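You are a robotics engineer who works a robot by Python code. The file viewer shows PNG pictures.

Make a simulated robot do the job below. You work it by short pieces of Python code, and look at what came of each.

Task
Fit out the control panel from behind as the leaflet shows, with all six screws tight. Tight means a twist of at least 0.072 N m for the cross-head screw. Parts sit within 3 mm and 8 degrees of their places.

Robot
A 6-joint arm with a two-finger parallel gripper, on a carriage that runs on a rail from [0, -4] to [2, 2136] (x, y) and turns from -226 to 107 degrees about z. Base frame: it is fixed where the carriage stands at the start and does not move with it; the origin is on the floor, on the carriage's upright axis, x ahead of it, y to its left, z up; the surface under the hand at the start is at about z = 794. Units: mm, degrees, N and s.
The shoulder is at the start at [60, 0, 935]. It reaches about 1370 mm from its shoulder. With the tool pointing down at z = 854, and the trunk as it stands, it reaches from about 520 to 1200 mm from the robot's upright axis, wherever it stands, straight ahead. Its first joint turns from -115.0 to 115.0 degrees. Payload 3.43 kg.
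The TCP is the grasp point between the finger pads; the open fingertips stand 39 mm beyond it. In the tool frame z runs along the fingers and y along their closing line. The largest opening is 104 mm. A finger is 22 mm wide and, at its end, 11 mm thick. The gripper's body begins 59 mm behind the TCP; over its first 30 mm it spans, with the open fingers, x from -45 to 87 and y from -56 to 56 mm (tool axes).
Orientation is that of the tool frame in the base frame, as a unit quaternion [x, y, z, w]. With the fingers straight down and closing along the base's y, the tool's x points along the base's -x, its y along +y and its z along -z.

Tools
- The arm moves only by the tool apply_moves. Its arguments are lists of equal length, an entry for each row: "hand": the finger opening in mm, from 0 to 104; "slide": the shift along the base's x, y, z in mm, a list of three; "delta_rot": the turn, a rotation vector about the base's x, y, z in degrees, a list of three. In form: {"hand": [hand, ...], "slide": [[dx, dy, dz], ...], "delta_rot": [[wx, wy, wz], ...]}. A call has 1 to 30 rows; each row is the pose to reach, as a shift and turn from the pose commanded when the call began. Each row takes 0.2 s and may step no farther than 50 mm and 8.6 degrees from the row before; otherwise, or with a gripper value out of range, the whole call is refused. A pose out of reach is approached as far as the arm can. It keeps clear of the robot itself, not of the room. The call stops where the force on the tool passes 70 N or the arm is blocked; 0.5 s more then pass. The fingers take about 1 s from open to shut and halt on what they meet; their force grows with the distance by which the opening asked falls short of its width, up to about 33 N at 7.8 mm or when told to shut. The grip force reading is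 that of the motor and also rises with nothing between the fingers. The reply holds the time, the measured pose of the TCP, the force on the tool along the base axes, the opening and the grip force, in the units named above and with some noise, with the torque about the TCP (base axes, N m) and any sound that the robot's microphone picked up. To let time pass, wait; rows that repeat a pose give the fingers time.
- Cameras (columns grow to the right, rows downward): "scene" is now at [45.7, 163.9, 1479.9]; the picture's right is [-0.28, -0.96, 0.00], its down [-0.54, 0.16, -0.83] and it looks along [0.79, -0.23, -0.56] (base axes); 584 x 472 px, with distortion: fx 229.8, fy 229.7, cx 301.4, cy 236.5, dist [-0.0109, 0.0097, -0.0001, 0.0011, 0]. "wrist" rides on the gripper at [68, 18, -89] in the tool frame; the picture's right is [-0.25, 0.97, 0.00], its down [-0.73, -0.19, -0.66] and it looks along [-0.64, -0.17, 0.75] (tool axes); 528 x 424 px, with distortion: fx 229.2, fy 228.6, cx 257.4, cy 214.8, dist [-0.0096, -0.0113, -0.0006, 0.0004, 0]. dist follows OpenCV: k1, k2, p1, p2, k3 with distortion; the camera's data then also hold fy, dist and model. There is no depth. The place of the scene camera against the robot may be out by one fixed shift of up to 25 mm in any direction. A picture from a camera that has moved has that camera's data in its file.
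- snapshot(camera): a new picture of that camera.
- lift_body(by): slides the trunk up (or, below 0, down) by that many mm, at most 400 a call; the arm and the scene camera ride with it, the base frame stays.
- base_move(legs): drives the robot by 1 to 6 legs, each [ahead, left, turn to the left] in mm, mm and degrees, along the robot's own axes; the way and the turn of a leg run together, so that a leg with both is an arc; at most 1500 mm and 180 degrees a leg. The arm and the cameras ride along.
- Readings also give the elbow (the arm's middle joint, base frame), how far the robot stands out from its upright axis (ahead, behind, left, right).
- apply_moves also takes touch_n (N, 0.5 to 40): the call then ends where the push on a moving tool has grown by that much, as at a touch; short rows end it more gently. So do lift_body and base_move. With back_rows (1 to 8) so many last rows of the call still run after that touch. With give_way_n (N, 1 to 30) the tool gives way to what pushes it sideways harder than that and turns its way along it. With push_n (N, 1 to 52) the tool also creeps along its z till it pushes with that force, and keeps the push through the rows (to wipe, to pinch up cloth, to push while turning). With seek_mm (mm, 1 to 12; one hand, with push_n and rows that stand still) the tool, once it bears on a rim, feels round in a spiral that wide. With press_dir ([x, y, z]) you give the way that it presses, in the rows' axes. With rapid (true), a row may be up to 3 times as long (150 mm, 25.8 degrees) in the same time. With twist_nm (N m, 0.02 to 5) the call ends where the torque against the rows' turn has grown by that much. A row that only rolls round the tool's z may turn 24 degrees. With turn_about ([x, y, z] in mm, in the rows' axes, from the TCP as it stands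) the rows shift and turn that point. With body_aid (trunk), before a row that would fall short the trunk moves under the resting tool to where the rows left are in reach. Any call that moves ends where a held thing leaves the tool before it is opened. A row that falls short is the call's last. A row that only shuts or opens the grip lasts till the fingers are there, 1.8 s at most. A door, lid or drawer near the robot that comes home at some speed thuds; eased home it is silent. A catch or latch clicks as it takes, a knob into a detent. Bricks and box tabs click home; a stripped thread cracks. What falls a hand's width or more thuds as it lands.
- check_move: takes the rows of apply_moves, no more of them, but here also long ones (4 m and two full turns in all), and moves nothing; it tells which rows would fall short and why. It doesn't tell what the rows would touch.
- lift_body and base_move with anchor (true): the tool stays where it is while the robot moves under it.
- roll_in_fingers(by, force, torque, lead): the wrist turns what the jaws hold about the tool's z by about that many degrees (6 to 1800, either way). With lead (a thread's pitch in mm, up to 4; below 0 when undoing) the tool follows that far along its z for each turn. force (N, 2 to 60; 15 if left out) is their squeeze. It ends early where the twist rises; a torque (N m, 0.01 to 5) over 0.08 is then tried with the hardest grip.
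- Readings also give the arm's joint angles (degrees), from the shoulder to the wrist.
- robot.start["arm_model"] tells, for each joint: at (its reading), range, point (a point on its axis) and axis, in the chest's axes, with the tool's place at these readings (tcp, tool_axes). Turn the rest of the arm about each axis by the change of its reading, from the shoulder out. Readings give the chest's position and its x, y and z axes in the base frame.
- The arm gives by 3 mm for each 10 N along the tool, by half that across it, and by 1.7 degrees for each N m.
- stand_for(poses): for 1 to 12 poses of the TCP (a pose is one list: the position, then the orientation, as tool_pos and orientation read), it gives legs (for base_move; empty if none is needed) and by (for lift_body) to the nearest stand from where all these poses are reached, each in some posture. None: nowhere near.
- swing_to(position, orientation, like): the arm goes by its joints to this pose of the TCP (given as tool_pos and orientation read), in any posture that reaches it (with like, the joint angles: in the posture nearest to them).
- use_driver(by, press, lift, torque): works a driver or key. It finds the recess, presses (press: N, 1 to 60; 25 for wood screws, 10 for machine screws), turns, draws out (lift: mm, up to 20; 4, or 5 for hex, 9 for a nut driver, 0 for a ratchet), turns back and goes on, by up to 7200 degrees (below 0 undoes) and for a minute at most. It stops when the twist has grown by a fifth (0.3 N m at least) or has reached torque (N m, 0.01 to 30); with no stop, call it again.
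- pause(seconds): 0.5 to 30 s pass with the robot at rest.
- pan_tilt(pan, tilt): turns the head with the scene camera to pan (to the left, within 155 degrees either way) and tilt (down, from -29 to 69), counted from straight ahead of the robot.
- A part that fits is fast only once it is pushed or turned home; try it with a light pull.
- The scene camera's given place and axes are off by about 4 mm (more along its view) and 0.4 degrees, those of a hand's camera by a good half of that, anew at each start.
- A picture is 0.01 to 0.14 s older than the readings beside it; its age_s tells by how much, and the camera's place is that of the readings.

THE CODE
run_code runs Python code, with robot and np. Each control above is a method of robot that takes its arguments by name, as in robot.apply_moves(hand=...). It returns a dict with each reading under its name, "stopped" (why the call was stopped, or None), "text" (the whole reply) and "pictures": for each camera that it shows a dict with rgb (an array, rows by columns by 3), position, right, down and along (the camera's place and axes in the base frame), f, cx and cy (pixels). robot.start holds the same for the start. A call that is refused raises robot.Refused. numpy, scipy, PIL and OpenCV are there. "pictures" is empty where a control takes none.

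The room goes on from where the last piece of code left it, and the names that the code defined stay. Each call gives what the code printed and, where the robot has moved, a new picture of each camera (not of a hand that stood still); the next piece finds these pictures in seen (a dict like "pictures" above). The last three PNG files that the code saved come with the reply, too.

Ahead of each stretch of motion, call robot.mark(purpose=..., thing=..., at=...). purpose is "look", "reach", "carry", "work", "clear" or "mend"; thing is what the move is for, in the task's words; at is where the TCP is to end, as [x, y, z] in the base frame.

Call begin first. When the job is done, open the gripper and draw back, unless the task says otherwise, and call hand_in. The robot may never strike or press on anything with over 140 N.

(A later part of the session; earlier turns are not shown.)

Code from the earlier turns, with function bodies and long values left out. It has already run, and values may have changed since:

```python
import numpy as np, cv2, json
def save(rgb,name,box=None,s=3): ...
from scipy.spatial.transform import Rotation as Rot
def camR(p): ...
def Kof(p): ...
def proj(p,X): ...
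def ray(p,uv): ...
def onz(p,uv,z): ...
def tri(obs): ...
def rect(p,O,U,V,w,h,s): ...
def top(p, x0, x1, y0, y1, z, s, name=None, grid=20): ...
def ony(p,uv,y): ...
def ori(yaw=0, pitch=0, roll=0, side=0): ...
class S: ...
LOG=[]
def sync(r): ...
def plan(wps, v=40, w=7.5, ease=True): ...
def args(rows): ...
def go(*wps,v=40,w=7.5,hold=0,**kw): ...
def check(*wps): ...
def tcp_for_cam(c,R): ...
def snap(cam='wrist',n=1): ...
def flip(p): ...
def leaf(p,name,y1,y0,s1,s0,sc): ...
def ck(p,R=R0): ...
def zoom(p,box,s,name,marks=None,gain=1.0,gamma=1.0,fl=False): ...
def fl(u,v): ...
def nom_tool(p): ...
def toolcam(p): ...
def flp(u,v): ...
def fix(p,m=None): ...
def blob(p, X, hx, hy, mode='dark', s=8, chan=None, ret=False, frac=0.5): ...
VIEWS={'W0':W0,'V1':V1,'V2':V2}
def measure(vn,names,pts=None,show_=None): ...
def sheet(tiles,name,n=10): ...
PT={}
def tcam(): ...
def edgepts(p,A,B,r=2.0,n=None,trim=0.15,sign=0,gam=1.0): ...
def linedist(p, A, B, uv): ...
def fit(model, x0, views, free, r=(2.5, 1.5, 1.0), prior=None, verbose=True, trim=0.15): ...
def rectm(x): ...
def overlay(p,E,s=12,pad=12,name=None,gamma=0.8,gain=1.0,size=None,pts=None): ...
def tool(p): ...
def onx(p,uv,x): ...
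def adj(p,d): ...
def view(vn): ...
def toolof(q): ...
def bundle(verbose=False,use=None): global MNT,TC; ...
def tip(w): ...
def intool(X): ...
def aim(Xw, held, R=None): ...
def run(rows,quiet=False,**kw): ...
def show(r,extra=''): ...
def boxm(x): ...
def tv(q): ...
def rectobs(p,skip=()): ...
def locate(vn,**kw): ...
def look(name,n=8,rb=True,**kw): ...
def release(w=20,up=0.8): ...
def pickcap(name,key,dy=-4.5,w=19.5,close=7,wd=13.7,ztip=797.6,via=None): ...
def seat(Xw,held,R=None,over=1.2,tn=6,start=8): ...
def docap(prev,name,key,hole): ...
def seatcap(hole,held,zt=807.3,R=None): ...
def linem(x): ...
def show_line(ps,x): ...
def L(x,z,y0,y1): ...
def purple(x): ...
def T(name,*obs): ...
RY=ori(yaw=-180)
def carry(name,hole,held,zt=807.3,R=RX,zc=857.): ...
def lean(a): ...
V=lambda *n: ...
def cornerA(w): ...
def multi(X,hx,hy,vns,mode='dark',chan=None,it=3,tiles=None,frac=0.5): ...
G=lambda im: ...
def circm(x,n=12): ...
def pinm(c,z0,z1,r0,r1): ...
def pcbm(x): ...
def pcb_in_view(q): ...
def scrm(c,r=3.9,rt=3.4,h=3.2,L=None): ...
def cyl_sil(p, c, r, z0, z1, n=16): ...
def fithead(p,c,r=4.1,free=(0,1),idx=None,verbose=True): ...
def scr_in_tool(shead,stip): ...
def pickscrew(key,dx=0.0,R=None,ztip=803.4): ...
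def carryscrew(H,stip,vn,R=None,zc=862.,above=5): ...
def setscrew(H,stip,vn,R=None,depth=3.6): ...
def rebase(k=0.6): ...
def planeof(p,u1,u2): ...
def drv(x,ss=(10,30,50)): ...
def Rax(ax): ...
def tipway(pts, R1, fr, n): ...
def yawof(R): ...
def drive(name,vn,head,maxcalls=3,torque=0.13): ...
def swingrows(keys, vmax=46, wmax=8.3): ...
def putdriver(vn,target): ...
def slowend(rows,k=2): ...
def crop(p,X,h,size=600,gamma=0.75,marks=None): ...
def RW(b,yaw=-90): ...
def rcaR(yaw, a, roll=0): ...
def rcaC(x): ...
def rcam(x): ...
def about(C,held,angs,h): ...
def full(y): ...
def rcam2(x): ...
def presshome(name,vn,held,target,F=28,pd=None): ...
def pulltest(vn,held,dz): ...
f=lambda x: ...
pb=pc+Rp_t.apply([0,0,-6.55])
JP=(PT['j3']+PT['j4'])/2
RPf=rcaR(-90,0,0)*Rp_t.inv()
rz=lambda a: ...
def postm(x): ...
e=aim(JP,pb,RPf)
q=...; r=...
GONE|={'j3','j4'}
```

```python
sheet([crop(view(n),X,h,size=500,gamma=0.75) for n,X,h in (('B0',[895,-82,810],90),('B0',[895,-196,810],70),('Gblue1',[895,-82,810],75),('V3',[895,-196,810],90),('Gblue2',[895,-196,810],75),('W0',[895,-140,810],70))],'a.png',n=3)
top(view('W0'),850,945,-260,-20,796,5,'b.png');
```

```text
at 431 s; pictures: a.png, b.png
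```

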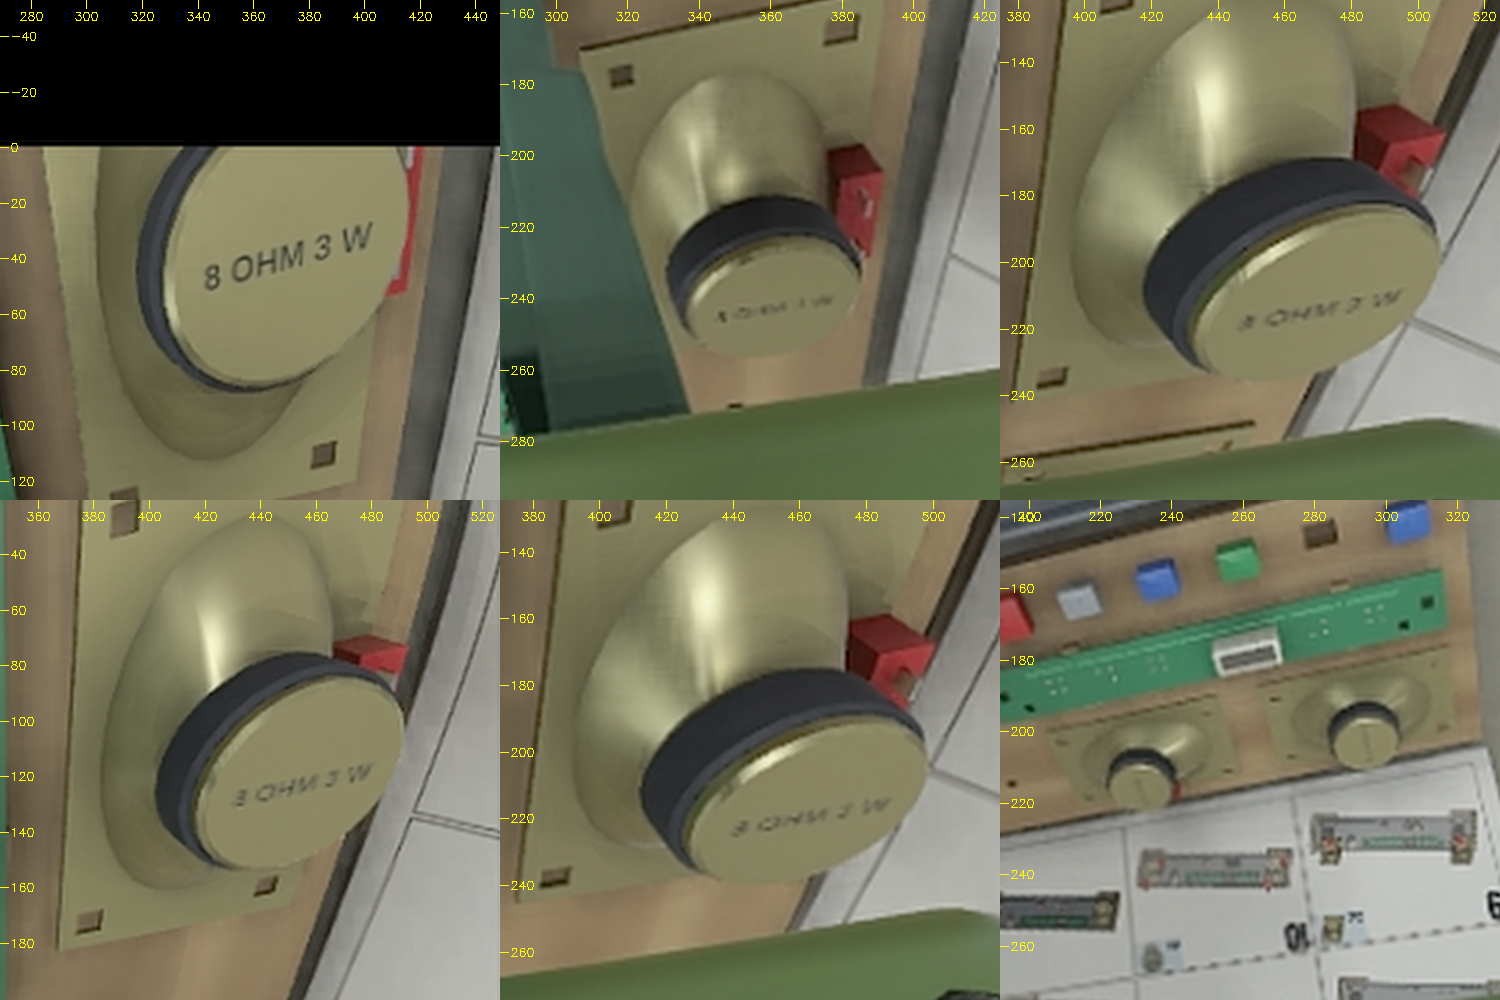

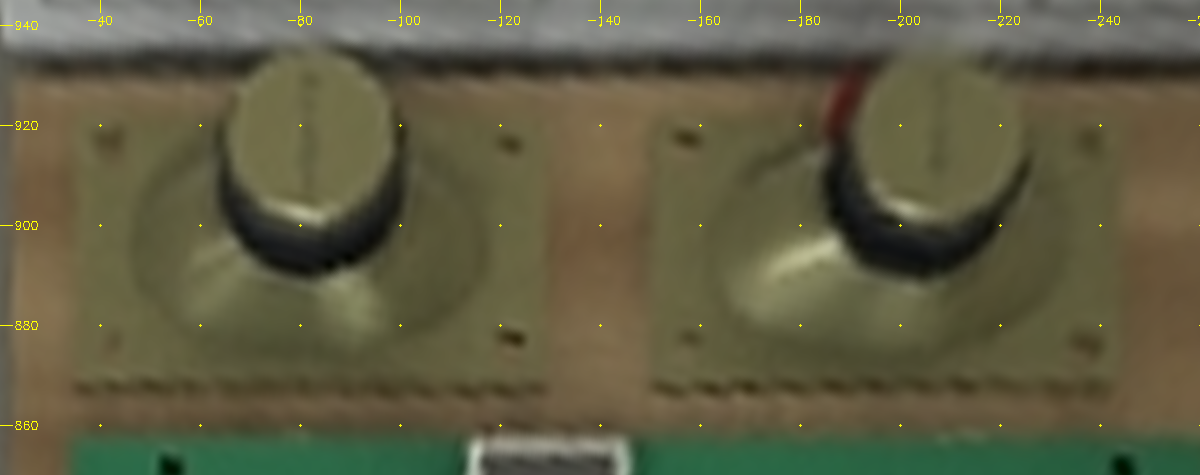

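```python
def spkm(x):
    # cx,cy,ztop of plate,yaw, sx,sy, hx,hy, small, large, zm, rm, z1, r1
    cx,cy,z,yaw,sx,sy,hx,hy,sm,lg,zm,rm,z1,r1=x; R=Rot.from_euler('z',yaw,degrees=True)
    E=rectm([cx,cy,z,yaw,sx,sy])
    for a,b,s in ((-1,1,sm),(1,1,lg),(1,-1,sm),(-1,-1,lg)):   # 4 NL, 8 FL, 12 FR, 16 NR
        c=np.array([cx,cy,z])+R.apply([a*hx,b*hy,0]); E+=rectm([*c,yaw,s,s])
    E+=circm([cx,cy,zm,rm],16)   # 20..35
    E+=circm([cx,cy,z1,r1],16)   # 36..51
    return E
xs2=[895,-196,795.7,0,54,94,20,40,4.8,6,835,15.5,831,17]
xs1=[895,-82,795.7,0,54,94,20,40,4.8,6,835,15.5,831,17]
sheet([overlay(view(n),spkm(x),size=700,pad=5) for n,x in (('V3',xs2),('B0',xs2),('Gblue2',xs2),('Gblue1',xs1))],'a.png',n=2)
```

```text
at 431 s; pictures: a.png
```

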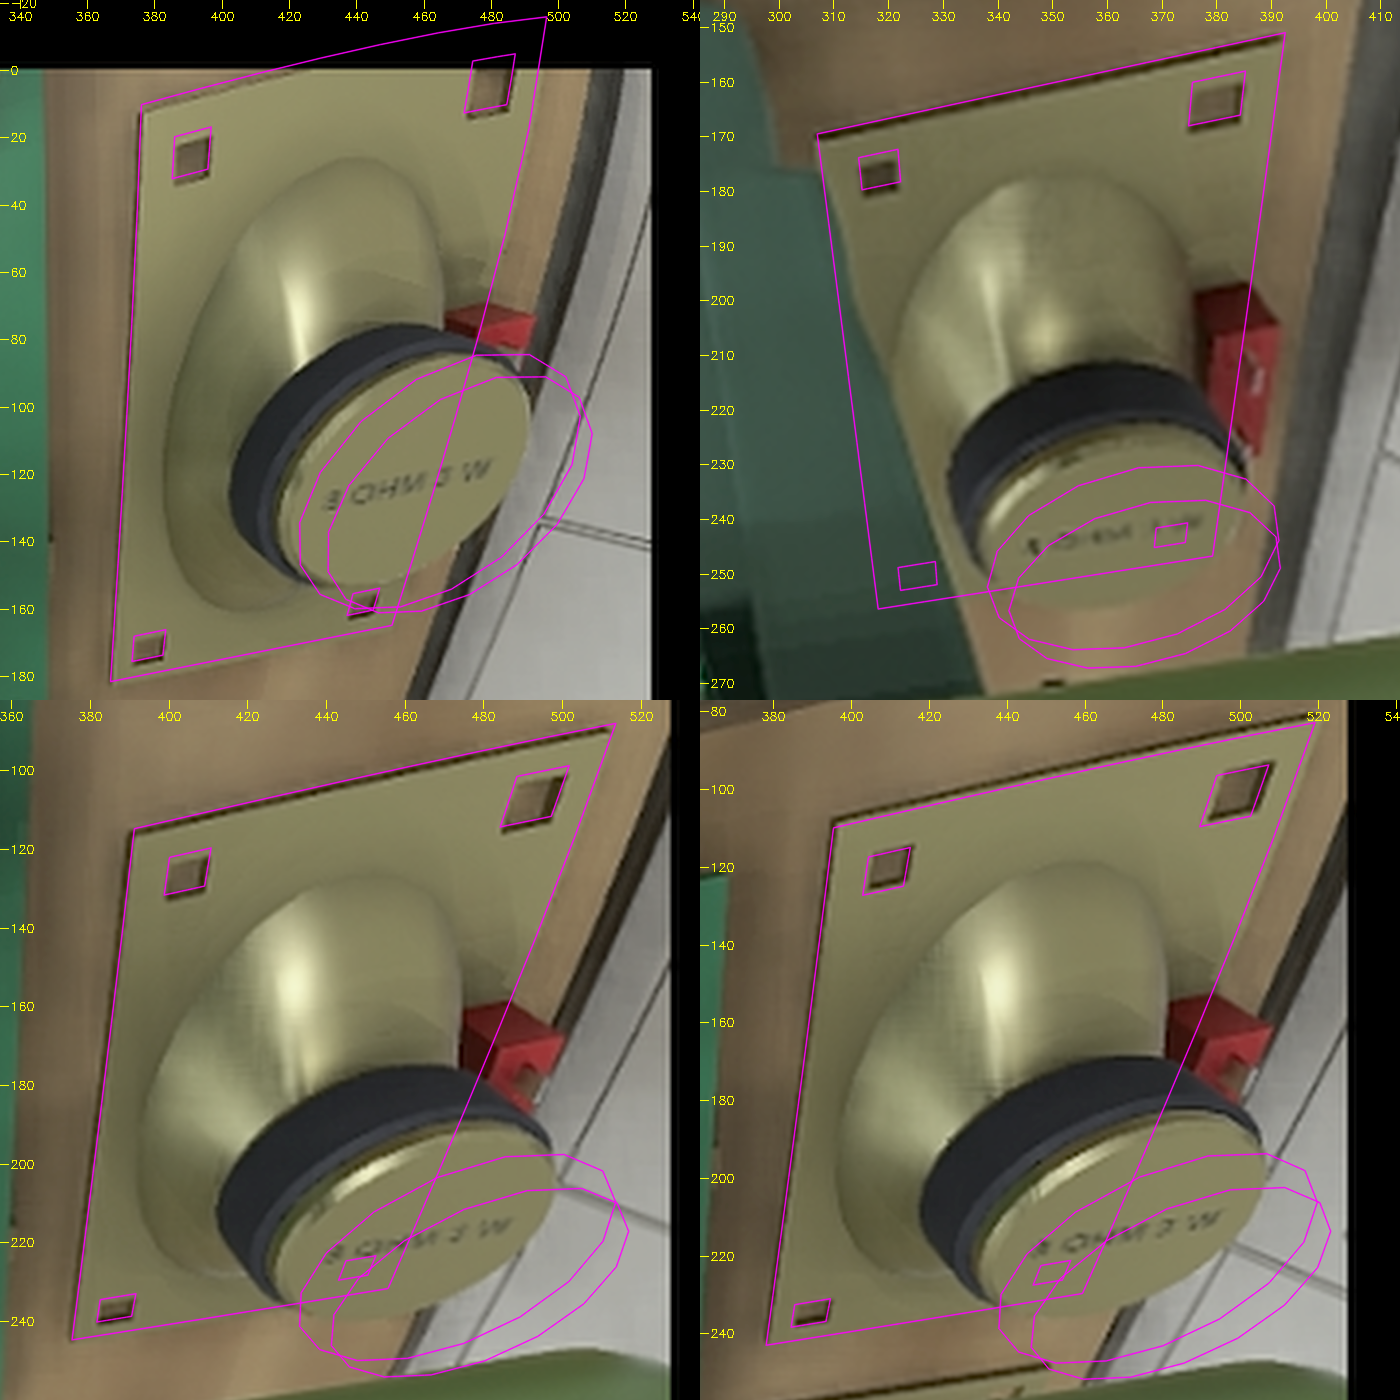

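```python
p3,pb0,pg2,pg1=V('V3','B0','Gblue2','Gblue1')
X,res=tri([(p3,(455,122.5)),(pb0,(361,243.8)),(pg2,(464,219.5))]); print(X,res)
for u in ([(403,125),(436,75.5),(420,85)],):
    for z in (812,813,814,815,816): print(z,[np.linalg.norm(a[:2]-X[:2]).round(1) for a in onz(p3,u,z)], [np.linalg.norm(a[:2]-X[:2]).round(1) for a in onz(pg2,[(412.5,212),(465,175)],z)])
xs2[10:14]=[X[2],15.5,X[2]-10,17]; xs1[10:14]=xs2[10:14]
H=list(range(4,20))
xs2=fit(spkm,xs2,[(p3,[2,4,5,6,7,12,13,14,15,16,17,18,19]),(pb0,[3,4,5,6,7,8,9,10,11]),(pg2,[2,3,4,5,6,7,8,9,10,11,16,17,18,19])],[0,1,3],r=(1.5,1,1))
xs1=fit(spkm,xs1,[(pg1,[2,3,4,5,6,7,8,9,10,11,16,17,18,19]),(pb0,[12,13,14,15,16,17,18,19])],[0,1,3],r=(2,1,1))
sheet([overlay(view(n),spkm(x),size=700,pad=5) for n,x in (('V3',xs2),('B0',xs2),('Gblue2',xs2),('Gblue1',xs1))],'a.png',n=2)
```

```text
[ 894.30105411 -196.06671216  826.45757248] [array([ 0.3, -0.1]), array([-0.1, -0.5]), array([-0.1,  0.7])]
812 [np.float64(16.2), np.float64(18.3), np.float64(18.7)] [np.float64(16.5), np.float64(16.5)]
813 [np.float64(16.6), np.float64(18.8), np.float64(19.3)] [np.float64(17.0), np.float64(17.1)]
814 [np.float64(17.1), np.float64(19.2), np.float64(19.9)] [np.float64(17.6), np.float64(17.8)]
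815 [np.float64(17.5), np.float64(19.7), np.float64(20.5)] [np.float64(18.2), np.float64(18.5)]
816 [np.float64(18.0), np.float64(20.2), np.float64(21.1)] [np.float64(18.9), np.float64(19.2)]
fit [895.24, -196.11, 795.7, 0.07, 54.0, 94.0, 20.0, 40.0, 4.8, 6.0, 826.46, 15.5, 816.46, 17.0] rms 0.23 n 452
fit [895.44, -81.52, 795.7, -0.12, 54.0, 94.0, 20.0, 40.0, 4.8, 6.0, 826.46, 15.5, 816.46, 17.0] rms 0.28 n 292
at 431 s; pictures: a.png
```

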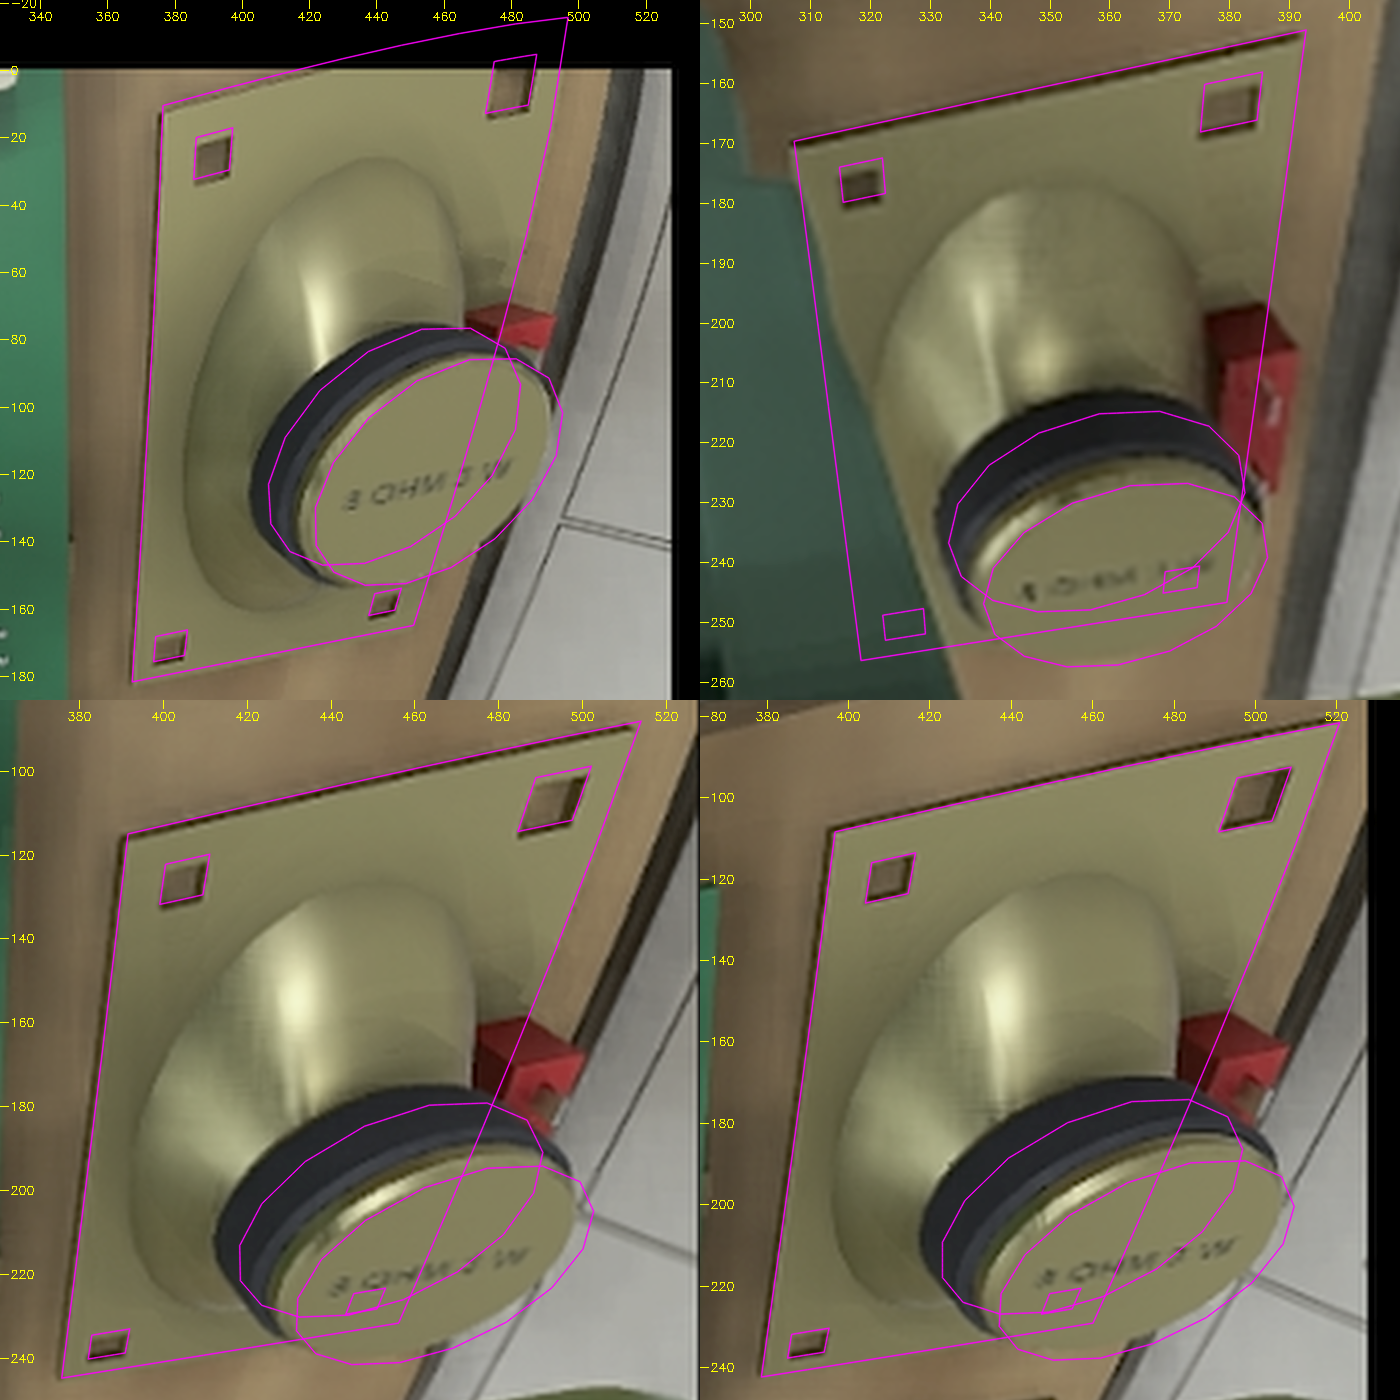

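```python
R00=ori(yaw=0)
g=np.array([xs1[0],xs1[1],813.6+tip(35)]); 
robot.mark(purpose='clear',thing='pink jack',at=[float(x) for x in S.p+[-3,0,24]])
r=go((S.p+[0,0,-1],None,27),(S.p+[-3,0,24],None,30,13),quiet=True)
robot.mark(purpose='reach',thing='left speaker',at=[float(x) for x in g])
wps=[([700,-235,878],ori(yaw=0,pitch=9),40),([875,-98,878],R00,46),(g+[0,0,22],R00,46,15)]
check(*wps)
r=go(*wps,v=46)
q=look('L0')
x1=fit(spkm,xs1,[(q,[2,4,5,6,7,16,17,18,19])],[0,1,3],r=(2.5,1.5,1)); print(intool(x1[:3]))
overlay(q,spkm(x1),size=900,pad=5,name='a.png');
```

```text
every row is in reach
 t 434.5 pos [896.2, -81.0, 861.6] cmd [895.4 -81.5 862.4] F [1.1, -0.6, -0.1] M [0.01, 0.01, -0.02] w 46.3 gf 0.0
[] L0 feat ['t1', 't2'] rms 0.01 tool [896.53 -81.06 861.62] off [ 1.09  0.47 -0.74] rot off [-0.22  0.05 -0.17]
fit [895.4, -82.12, 795.7, -0.01, 54.0, 94.0, 20.0, 40.0, 4.8, 6.0, 826.46, 15.5, 816.46, 17.0] rms 0.11 n 150
[ 1.07290066 -0.81735278 65.92138581]
at 434 s; pictures: scene, wrist, a.png
```

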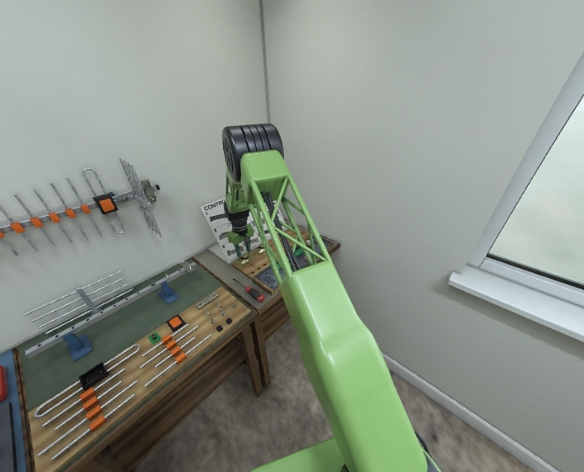

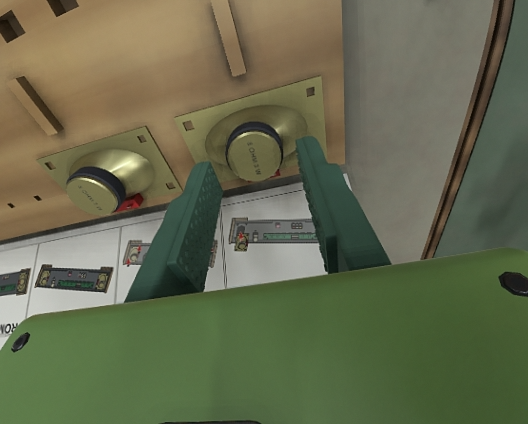

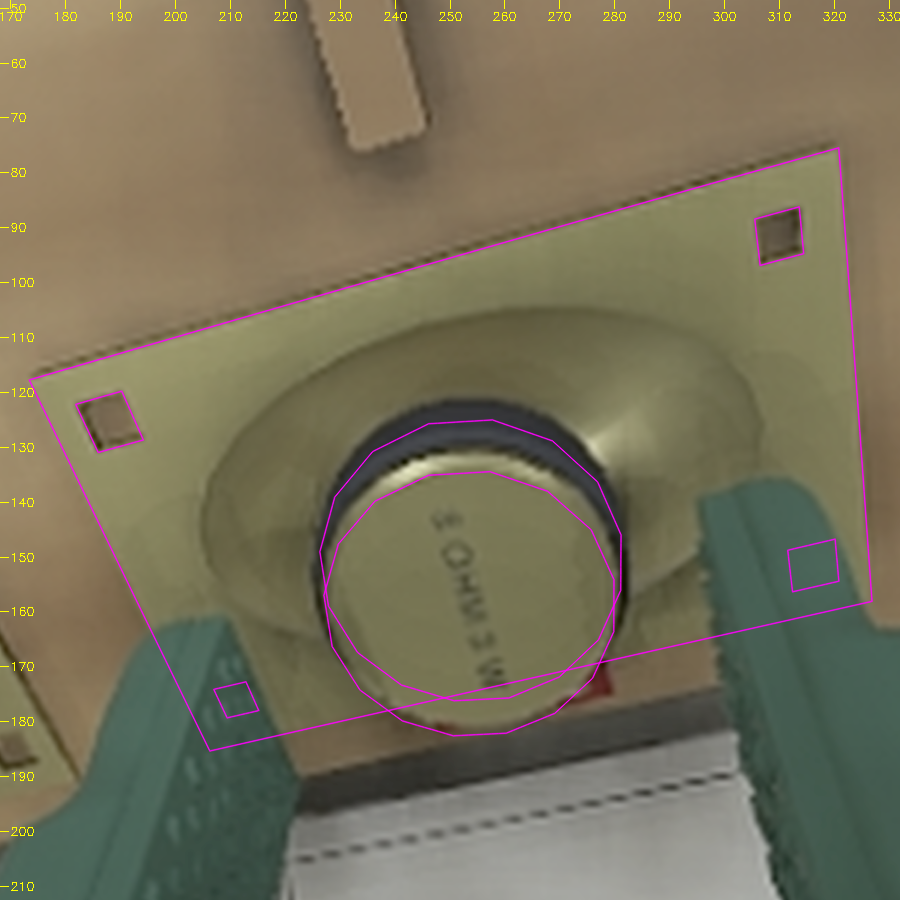

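```python
d=S.Rm.apply(intool(x1[:3])-[0,0,44.5]); g=S.p+d
r=go((g+[0,0,7],R00,46,8),(g,R00,46,3.5),touch_n=4,quiet=False)
r=go((None,None,0))
q=look('L1',rb=False)
x2=fit(spkm,x1,[(q,[2,4,5,6,7,16,17,18,19])],[0,1,3],r=(2.5,1.5,1)); print(intool(x2[:3]))
overlay(q,spkm(x2),size=900,pad=5,name='a.png');
```

```text
t 435.8 pos [894.3, -82.3, 840.2] cmd [895.  -82.1 840.5] F [-0.1, -0.1, 0.6] M [-0.01, -0.02, -0.01] w 46.3 gf 0.1
 t 436.6 pos [894.3, -82.2, 840.1] cmd [895.  -82.1 840.5] F [-1.1, -0.6, 0.8] M [-0.01, 0.01, -0.03] w 34.6 gf 33.4
    mean force: [-0.4, 0.15, -0.05]
[] L1 feat ['t1'] rms 0.02 tool [894.73 -82.33 840.33] off [-0.27 -0.19 -0.17] rot off [-0.15 -0.06 -0.09]
fit [895.18, -82.39, 795.7, 0.14, 54.0, 94.0, 20.0, 40.0, 4.8, 6.0, 826.46, 15.5, 816.46, 17.0] rms 0.1 n 170
[-0.40072732  0.05757094 44.62660194]
at 437 s; pictures: scene, wrist, a.png
```

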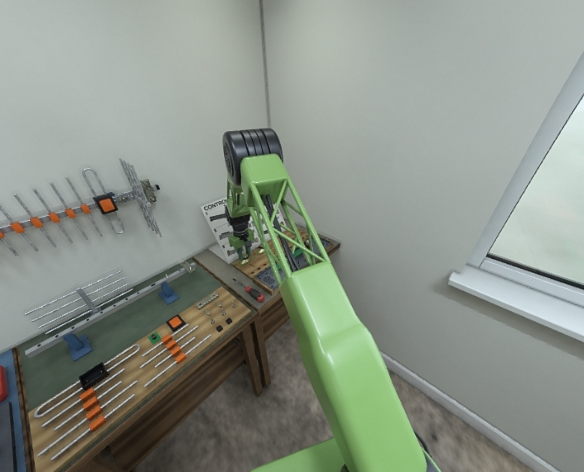

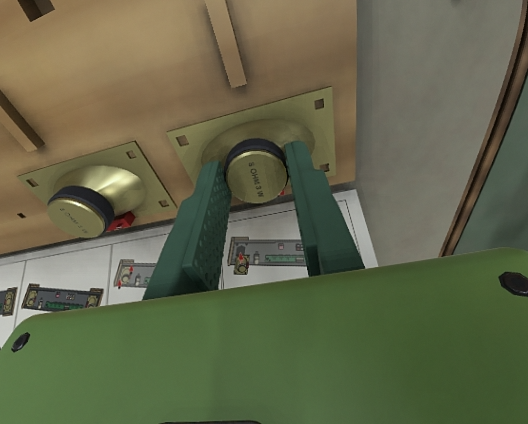

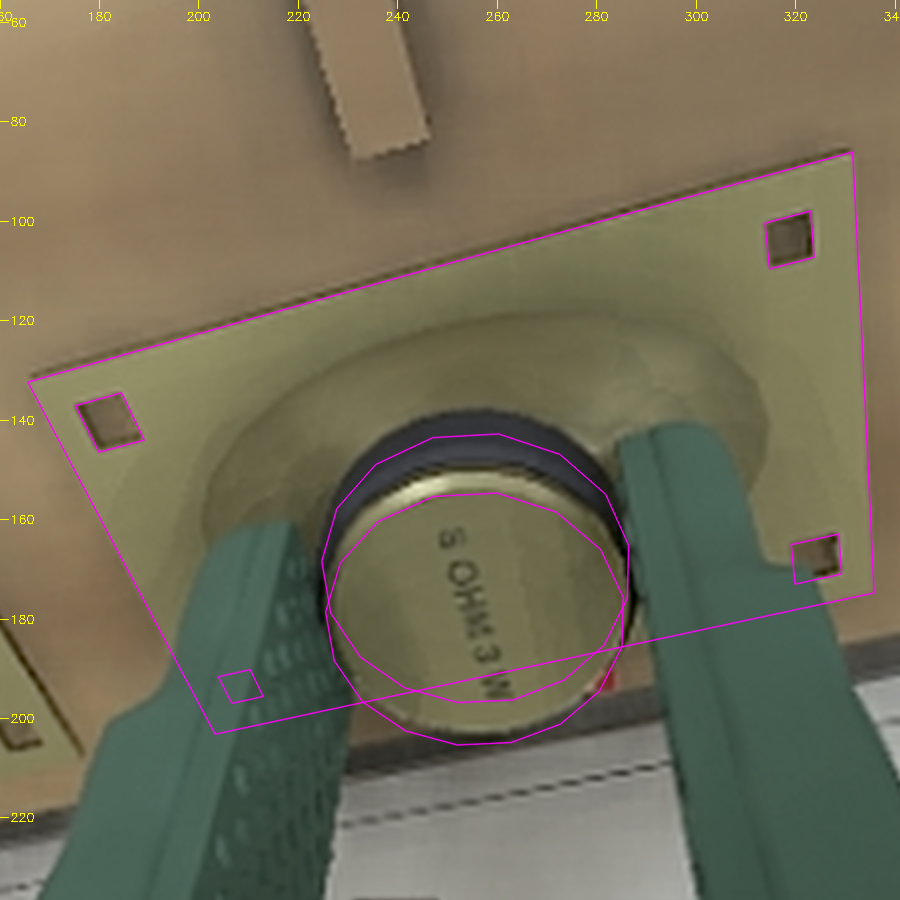

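```python
sc=intool(x2[:3]); Rs_t=S.Rm.inv()*Rot.from_euler('z',x2[3],degrees=True)
SL=(PT['bLF']+PT['bLN'])/2+[0,0,1.5]; print(SL)
RL=Rot.from_euler('z',-90.05,degrees=True)*Rs_t.inv(); print(RL.as_matrix().round(4))
e=aim(SL,sc,RL)
robot.mark(purpose='carry',thing='left speaker',at=[float(x) for x in e])
p=S.p.copy(); d=(e-p)*[1,1,0]
wps=[(p+[0,0,10],None,None,5),([*(p+d*0.06)[:2],872],ori(yaw=-6),None),([*(e-d*0.05)[:2],876],RL,None),(e+[0,0,11],RL,None,8)]
check(*wps)
r=go(*wps,v=40)
q=look('L2')
def spk_now(): 
    R=S.Rm*Rs_t; return [*(S.t+S.Rm.apply(sc)),R.as_euler('zyx',degrees=True)[0]]+list(xs1[4:])
xn=spk_now(); print(np.round(xn[:4],2),SL)
x3=fit(spkm,xn,[(q,[2,4,5,6,7,16,17,18,19])],[0,1,3],r=(2.5,1.5,1)); print(intool(x3[:3]))
overlay(q,spkm(x3)[:20],size=900,pad=25,name='a.png',pts=proj(q,[[742.85,-42,811],[662.85,-82,811],PT['bLN'],PT['bLF']]));
```

```text
[702.84311623 -61.97825939 806.64875631]
[[ 0.0049  1.     -0.0027]
 [ 1.     -0.0049 -0.001 ]
 [-0.001  -0.0027 -1.    ]]
every row is in reach
 t 440.6 pos [702.4, -59.9, 862.4] cmd [703.1 -61.2 862.4] F [-0.3, 0.3, -0.4] M [0.0, 0.01, 0.02] w 34.6 gf 32.7
[] L2 feat ['e5', 'e2', 'e1', 'e3', 'e4'] rms 0.08 tool [702.17 -60.56 863.36] off [-0.96  0.66  0.92] rot off [-0.23 -0.09  0.17]
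[702.18 -61.19 818.74 -89.88] [702.84311623 -61.97825939 806.64875631]
fit [702.21, -60.94, 818.74, -89.86, 54.0, 94.0, 20.0, 40.0, 4.8, 6.0, 826.46, 15.5, 816.46, 17.0] rms 0.16 n 170
[-0.15568058  0.08564139 44.62534474]
at 441 s; pictures: scene, wrist, a.png
```

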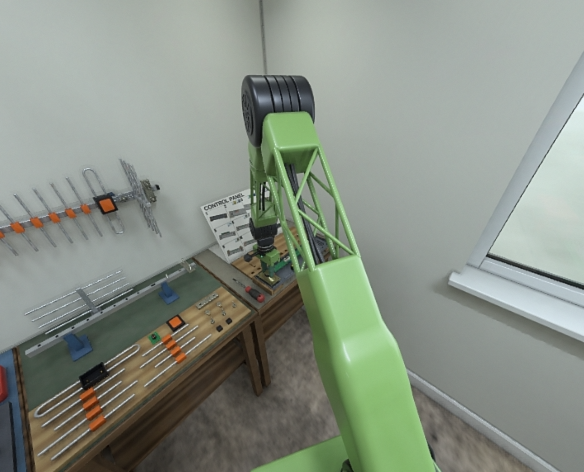

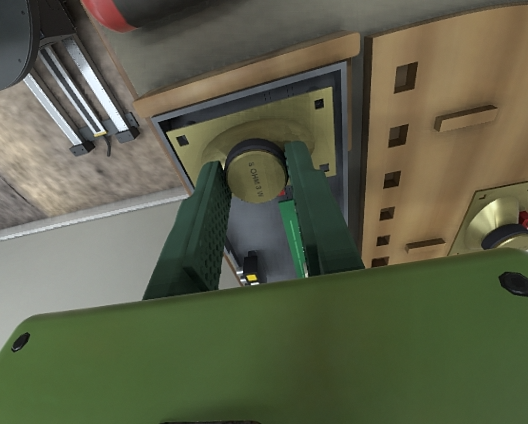

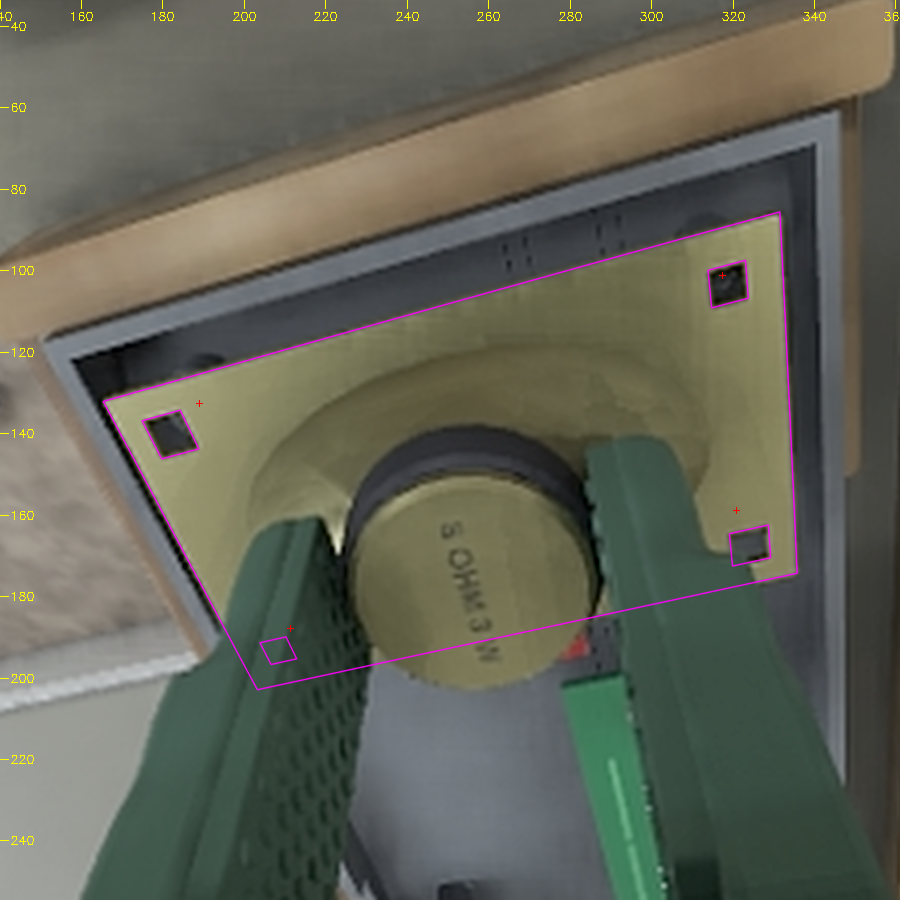

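```python
sc=np.array([-0.25,0.07,44.63]); rebase(0.3)
e=aim(SL,sc,RL); print(e-S.p)
r=go((e+[0,0,7.5],RL,None,2.5),(e+[0,0,-1.2],RL,None,1.5),touch_n=3,hold=1)
q=look('L3s',rb=False)
xn=spk_now(); print(np.round(xn[:4],2),SL)
overlay(q,spkm(xn)[:20],size=900,pad=25,name='a.png',pts=proj(q,[[742.85,-42,811],[662.85,-82,811],PT['bLN'],PT['bLF']]));
```

```text
[  0.45370541  -0.93443668 -11.82646848]
 t 442.9 pos [702.8, -62.2, 851.4] cmd [702.9 -61.7 851.4] F [-0.5, -0.2, 0.3] M [0.02, -0.05, -0.02] w 34.6 gf 33.1
    stopped in row 9: the force on the tool changed by as much as was asked; the commanded pose now lies on the row's line, as far along as the tool got
[] L3s feat ['e5', 'e2', 'e1', 'e3', 'e4'] rms 0.04 tool [702.57 -62.03 851.63] off [-0.32 -0.35  0.25] rot off [-0.24 -0.1   0.14]
[702.6  -62.51 807.   -89.91] [702.84311623 -61.97825939 806.64875631]
at 443 s; pictures: scene, wrist, a.png
```

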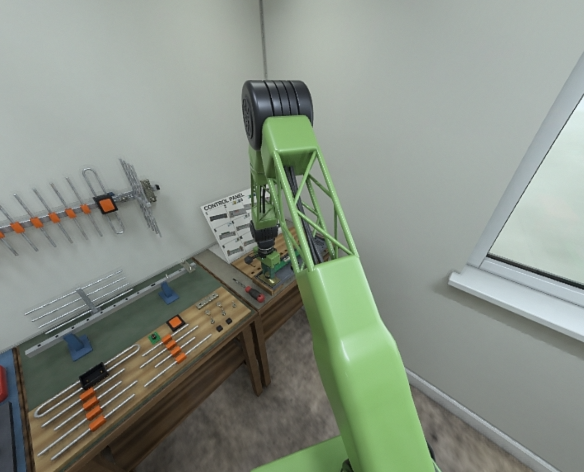

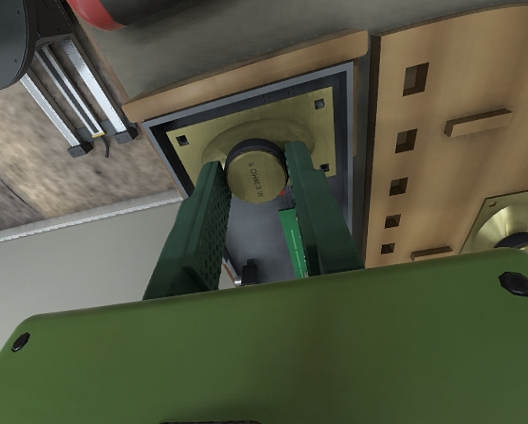

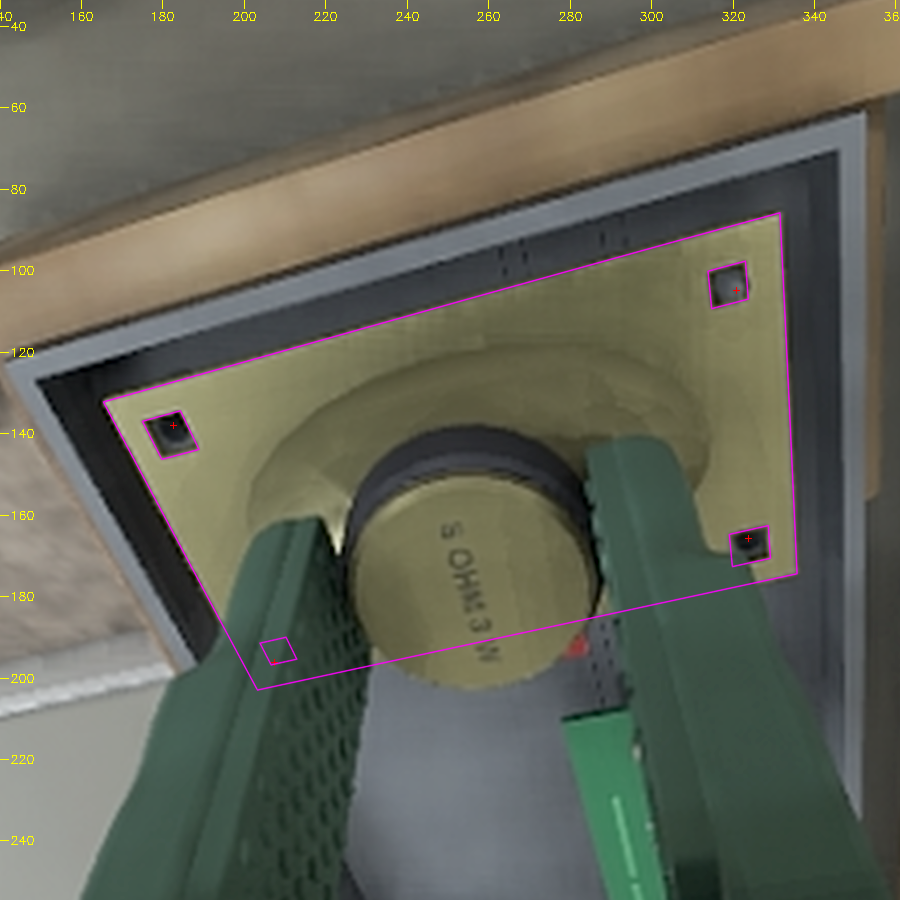

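```python
GONE|={'bLF','bLN'}
robot.mark(purpose='clear',thing='left speaker',at=[float(x) for x in S.p+[0,0,24]])
r=go((S.p+[0,0,0.8],None,45),(S.p+[0,0,24],None,46,12),quiet=True)
g=np.array([xs2[0],xs2[1],840.3])
robot.mark(purpose='reach',thing='right speaker',at=[float(x) for x in g])
wps=[([760,-100,882],ori(yaw=-118),46),([885,-189,876],RY,46),(g+[0,0,21],RY,46,15)]
check(*wps)
r=go(*wps,v=40)
q=look('R0')
x1=fit(spkm,xs2,[(q,[0,8,9,10,11,12,13,14,15])],[0,1,3],r=(2.5,1.5,1)); print(intool(x1[:3]))
overlay(q,spkm(x1)[:20],size=900,pad=5,name='a.png');
```

```text
every row is in reach
 t 447.5 pos [894.6, -194.5, 859.5] cmd [ 895.2 -196.1  861.3] F [-0.3, -0.1, -0.1] M [0.02, -0.01, 0.03] w 44.9 gf 0.0
[] R0 feat ['t1', 't2', 'e5', 'e4', 'e8'] rms 0.14 tool [ 895.61 -196.48  860.98] off [ 0.37 -0.37 -0.32] rot off [-0.24  0.12 -0.05]
fit [895.68, -195.22, 795.7, -1.13, 54.0, 94.0, 20.0, 40.0, 4.8, 6.0, 826.46, 15.5, 816.46, 17.0] rms 0.24 n 21
[ 0.19883973 -1.54460327 65.27615875]
at 447 s; pictures: scene, wrist, a.png
```

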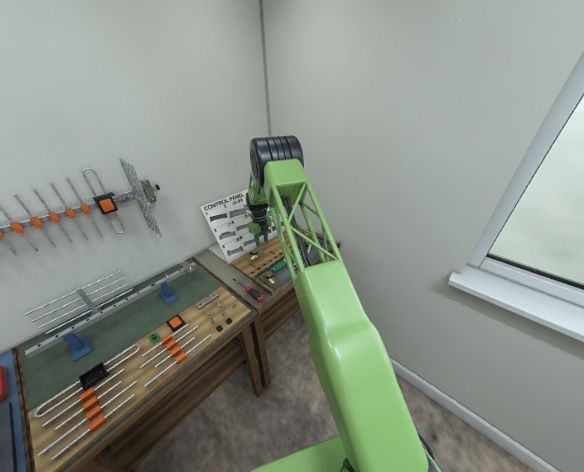

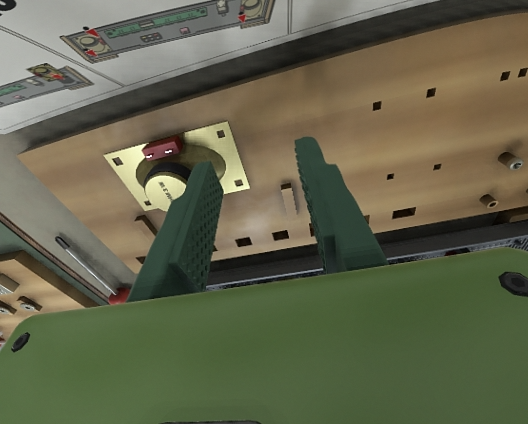

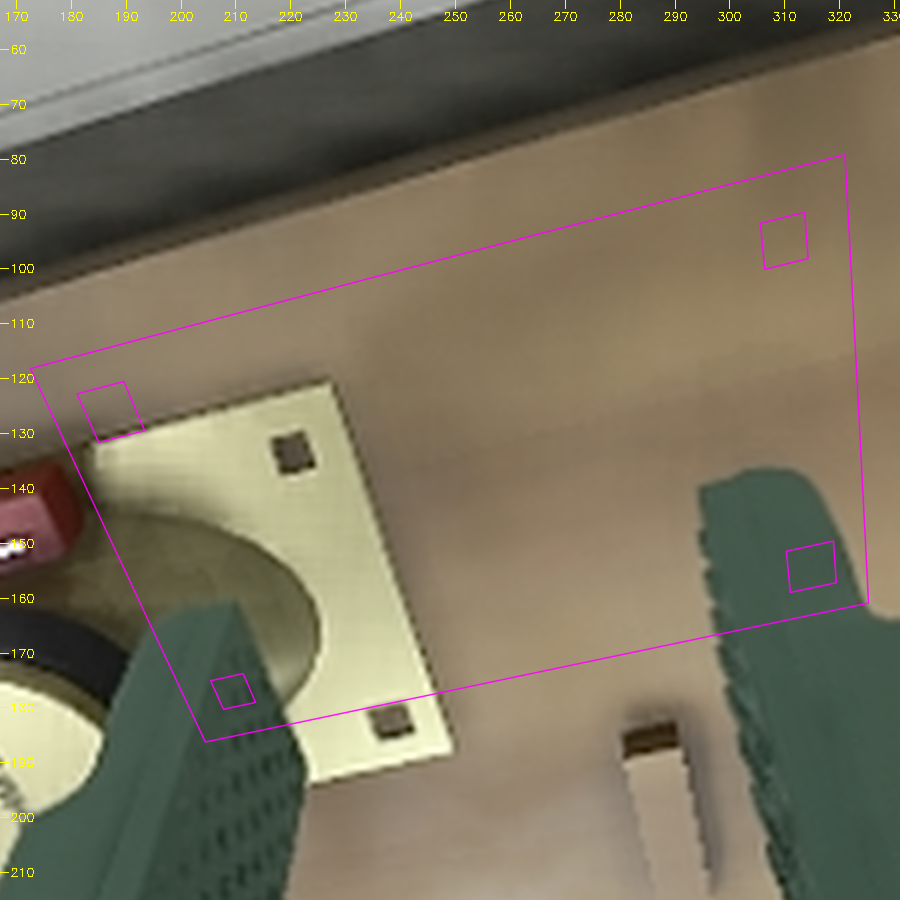

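```python
q=view('R0')
pts=onz(q,[[117.5,161],[220.4,133.5],[238,182.4],[147,203]],795.7); print(pts.round(1), pts.mean(0))
xr=[*pts[:3].mean(0)*0+ (pts[0]+pts[2])/2,0]+list(xs2[4:])
xr=fit(spkm,xr,[(q,[0,1,8,9,10,11,12,13,14,15,16,17,18,19])],[0,1,3],r=(2.5,1.5,1))
sheet([top(view(n),840,950,-260,-20,795.7,3) for n in ('L0','L1','L2','L3s','R0')],'a.png',n=2)
for r_ in LOG[-8:]: print(r_['t'],[l for l in r_['text'].split('\n') if 'heard' in l or 'stopped' in l])
```

```text
[[ 906.5  -95.   795.7]
 [ 906.3 -174.9  795.7]
 [ 866.2 -174.5  795.7]
 [ 866.3  -94.2  795.7]] [ 886.3120619  -134.65451008  795.7       ]
fit [886.43, -134.81, 795.7, -0.19, 54.0, 94.0, 20.0, 40.0, 4.8, 6.0, 826.46, 15.5, 816.46, 17.0] rms 0.24 n 192
432.1 []
434.5 []
435.8 []
436.6 []
440.6 []
442.9 ["stopped in row 9: the force on the tool changed by as much as was asked; the commanded pose now lies on the row's line, as far along as the tool got"]
444.1 []
447.5 []
at 447 s; pictures: a.png
```

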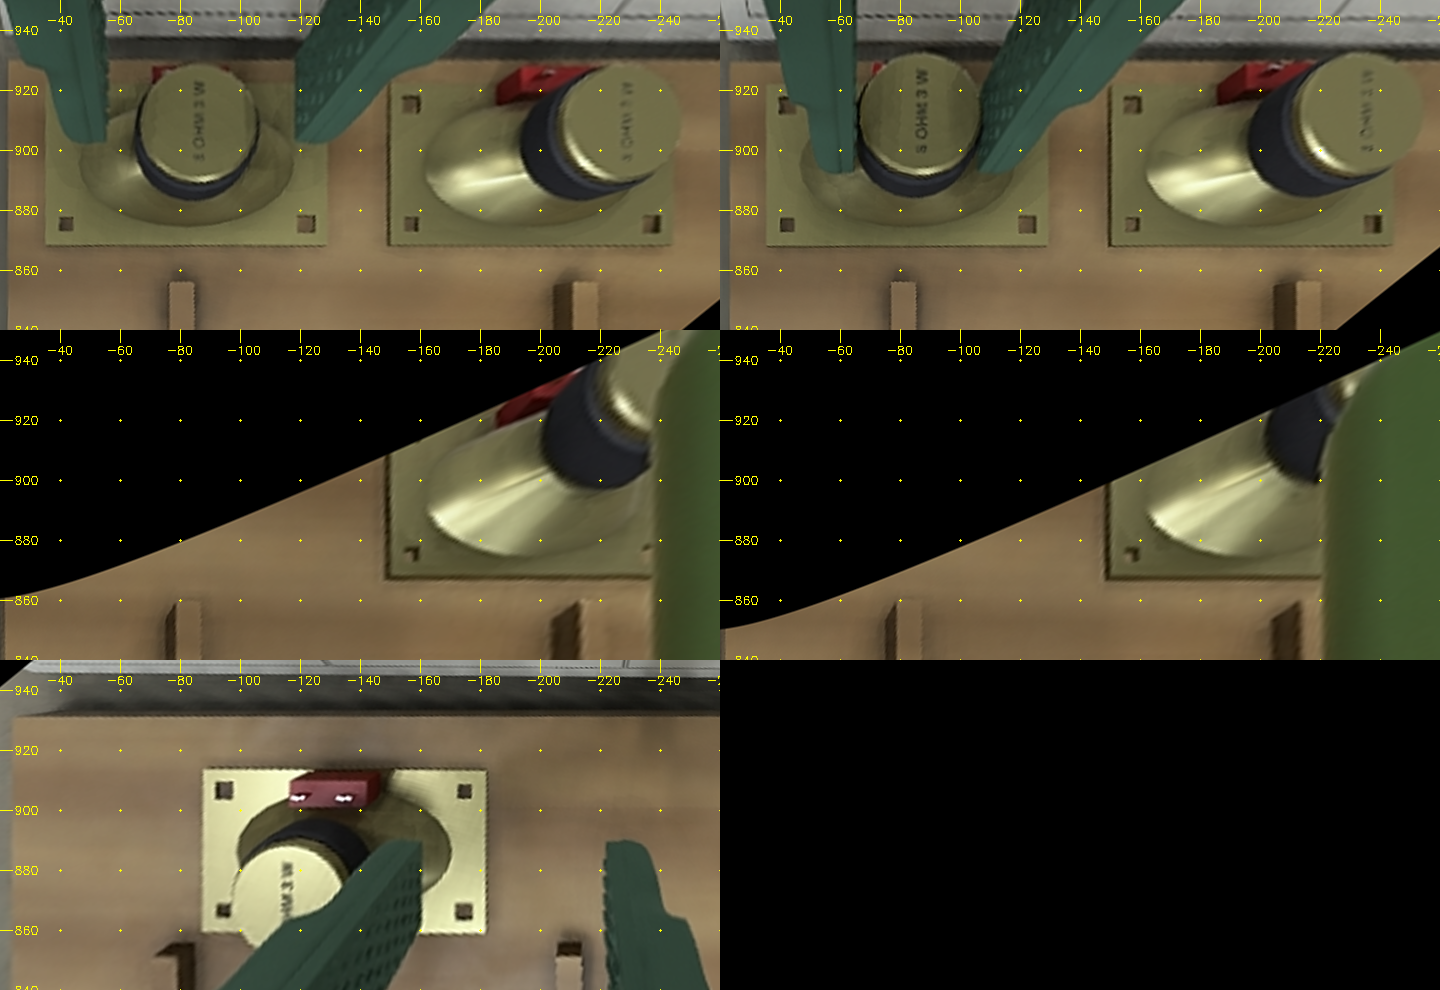

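```python
g=np.array([xr[0],xr[1],840.3])
robot.mark(purpose='reach',thing='right speaker',at=[float(x) for x in g])
r=go((S.p+[-2,14,5],RY,46,20),(g+[0,-4,25],RY,46,25),(g+[0,0,20],RY,46,10))
q=look('R1')
x1=fit(spkm,xr,[(q,[0,8,9,10,11,12,13,14,15])],[0,1,3],r=(2.5,1.5,1)); print(intool(x1[:3]))
overlay(q,spkm(x1)[:20],size=900,pad=5,name='a.png');
```

```text
t 448.7 pos [885.1, -134.9, 861.4] cmd [ 886.4 -134.8  860.3] F [-0.3, 1.1, 0.3] M [-0.01, 0.03, -0.03] w 44.9 gf 0.0
[] R1 feat ['t1', 'e2', 'e7', 'e3', 'e8'] rms 0.21 tool [ 885.41 -134.68  860.98] off [-1.01  0.13  0.68] rot off [ 0.11  0.27 -0.03]
fit [886.22, -135.12, 795.7, -0.35, 54.0, 94.0, 20.0, 40.0, 4.8, 6.0, 826.46, 15.5, 816.46, 17.0] rms 0.23 n 149
[ 1.11329077  0.56457935 65.27093306]
at 449 s; pictures: scene, wrist, a.png
```

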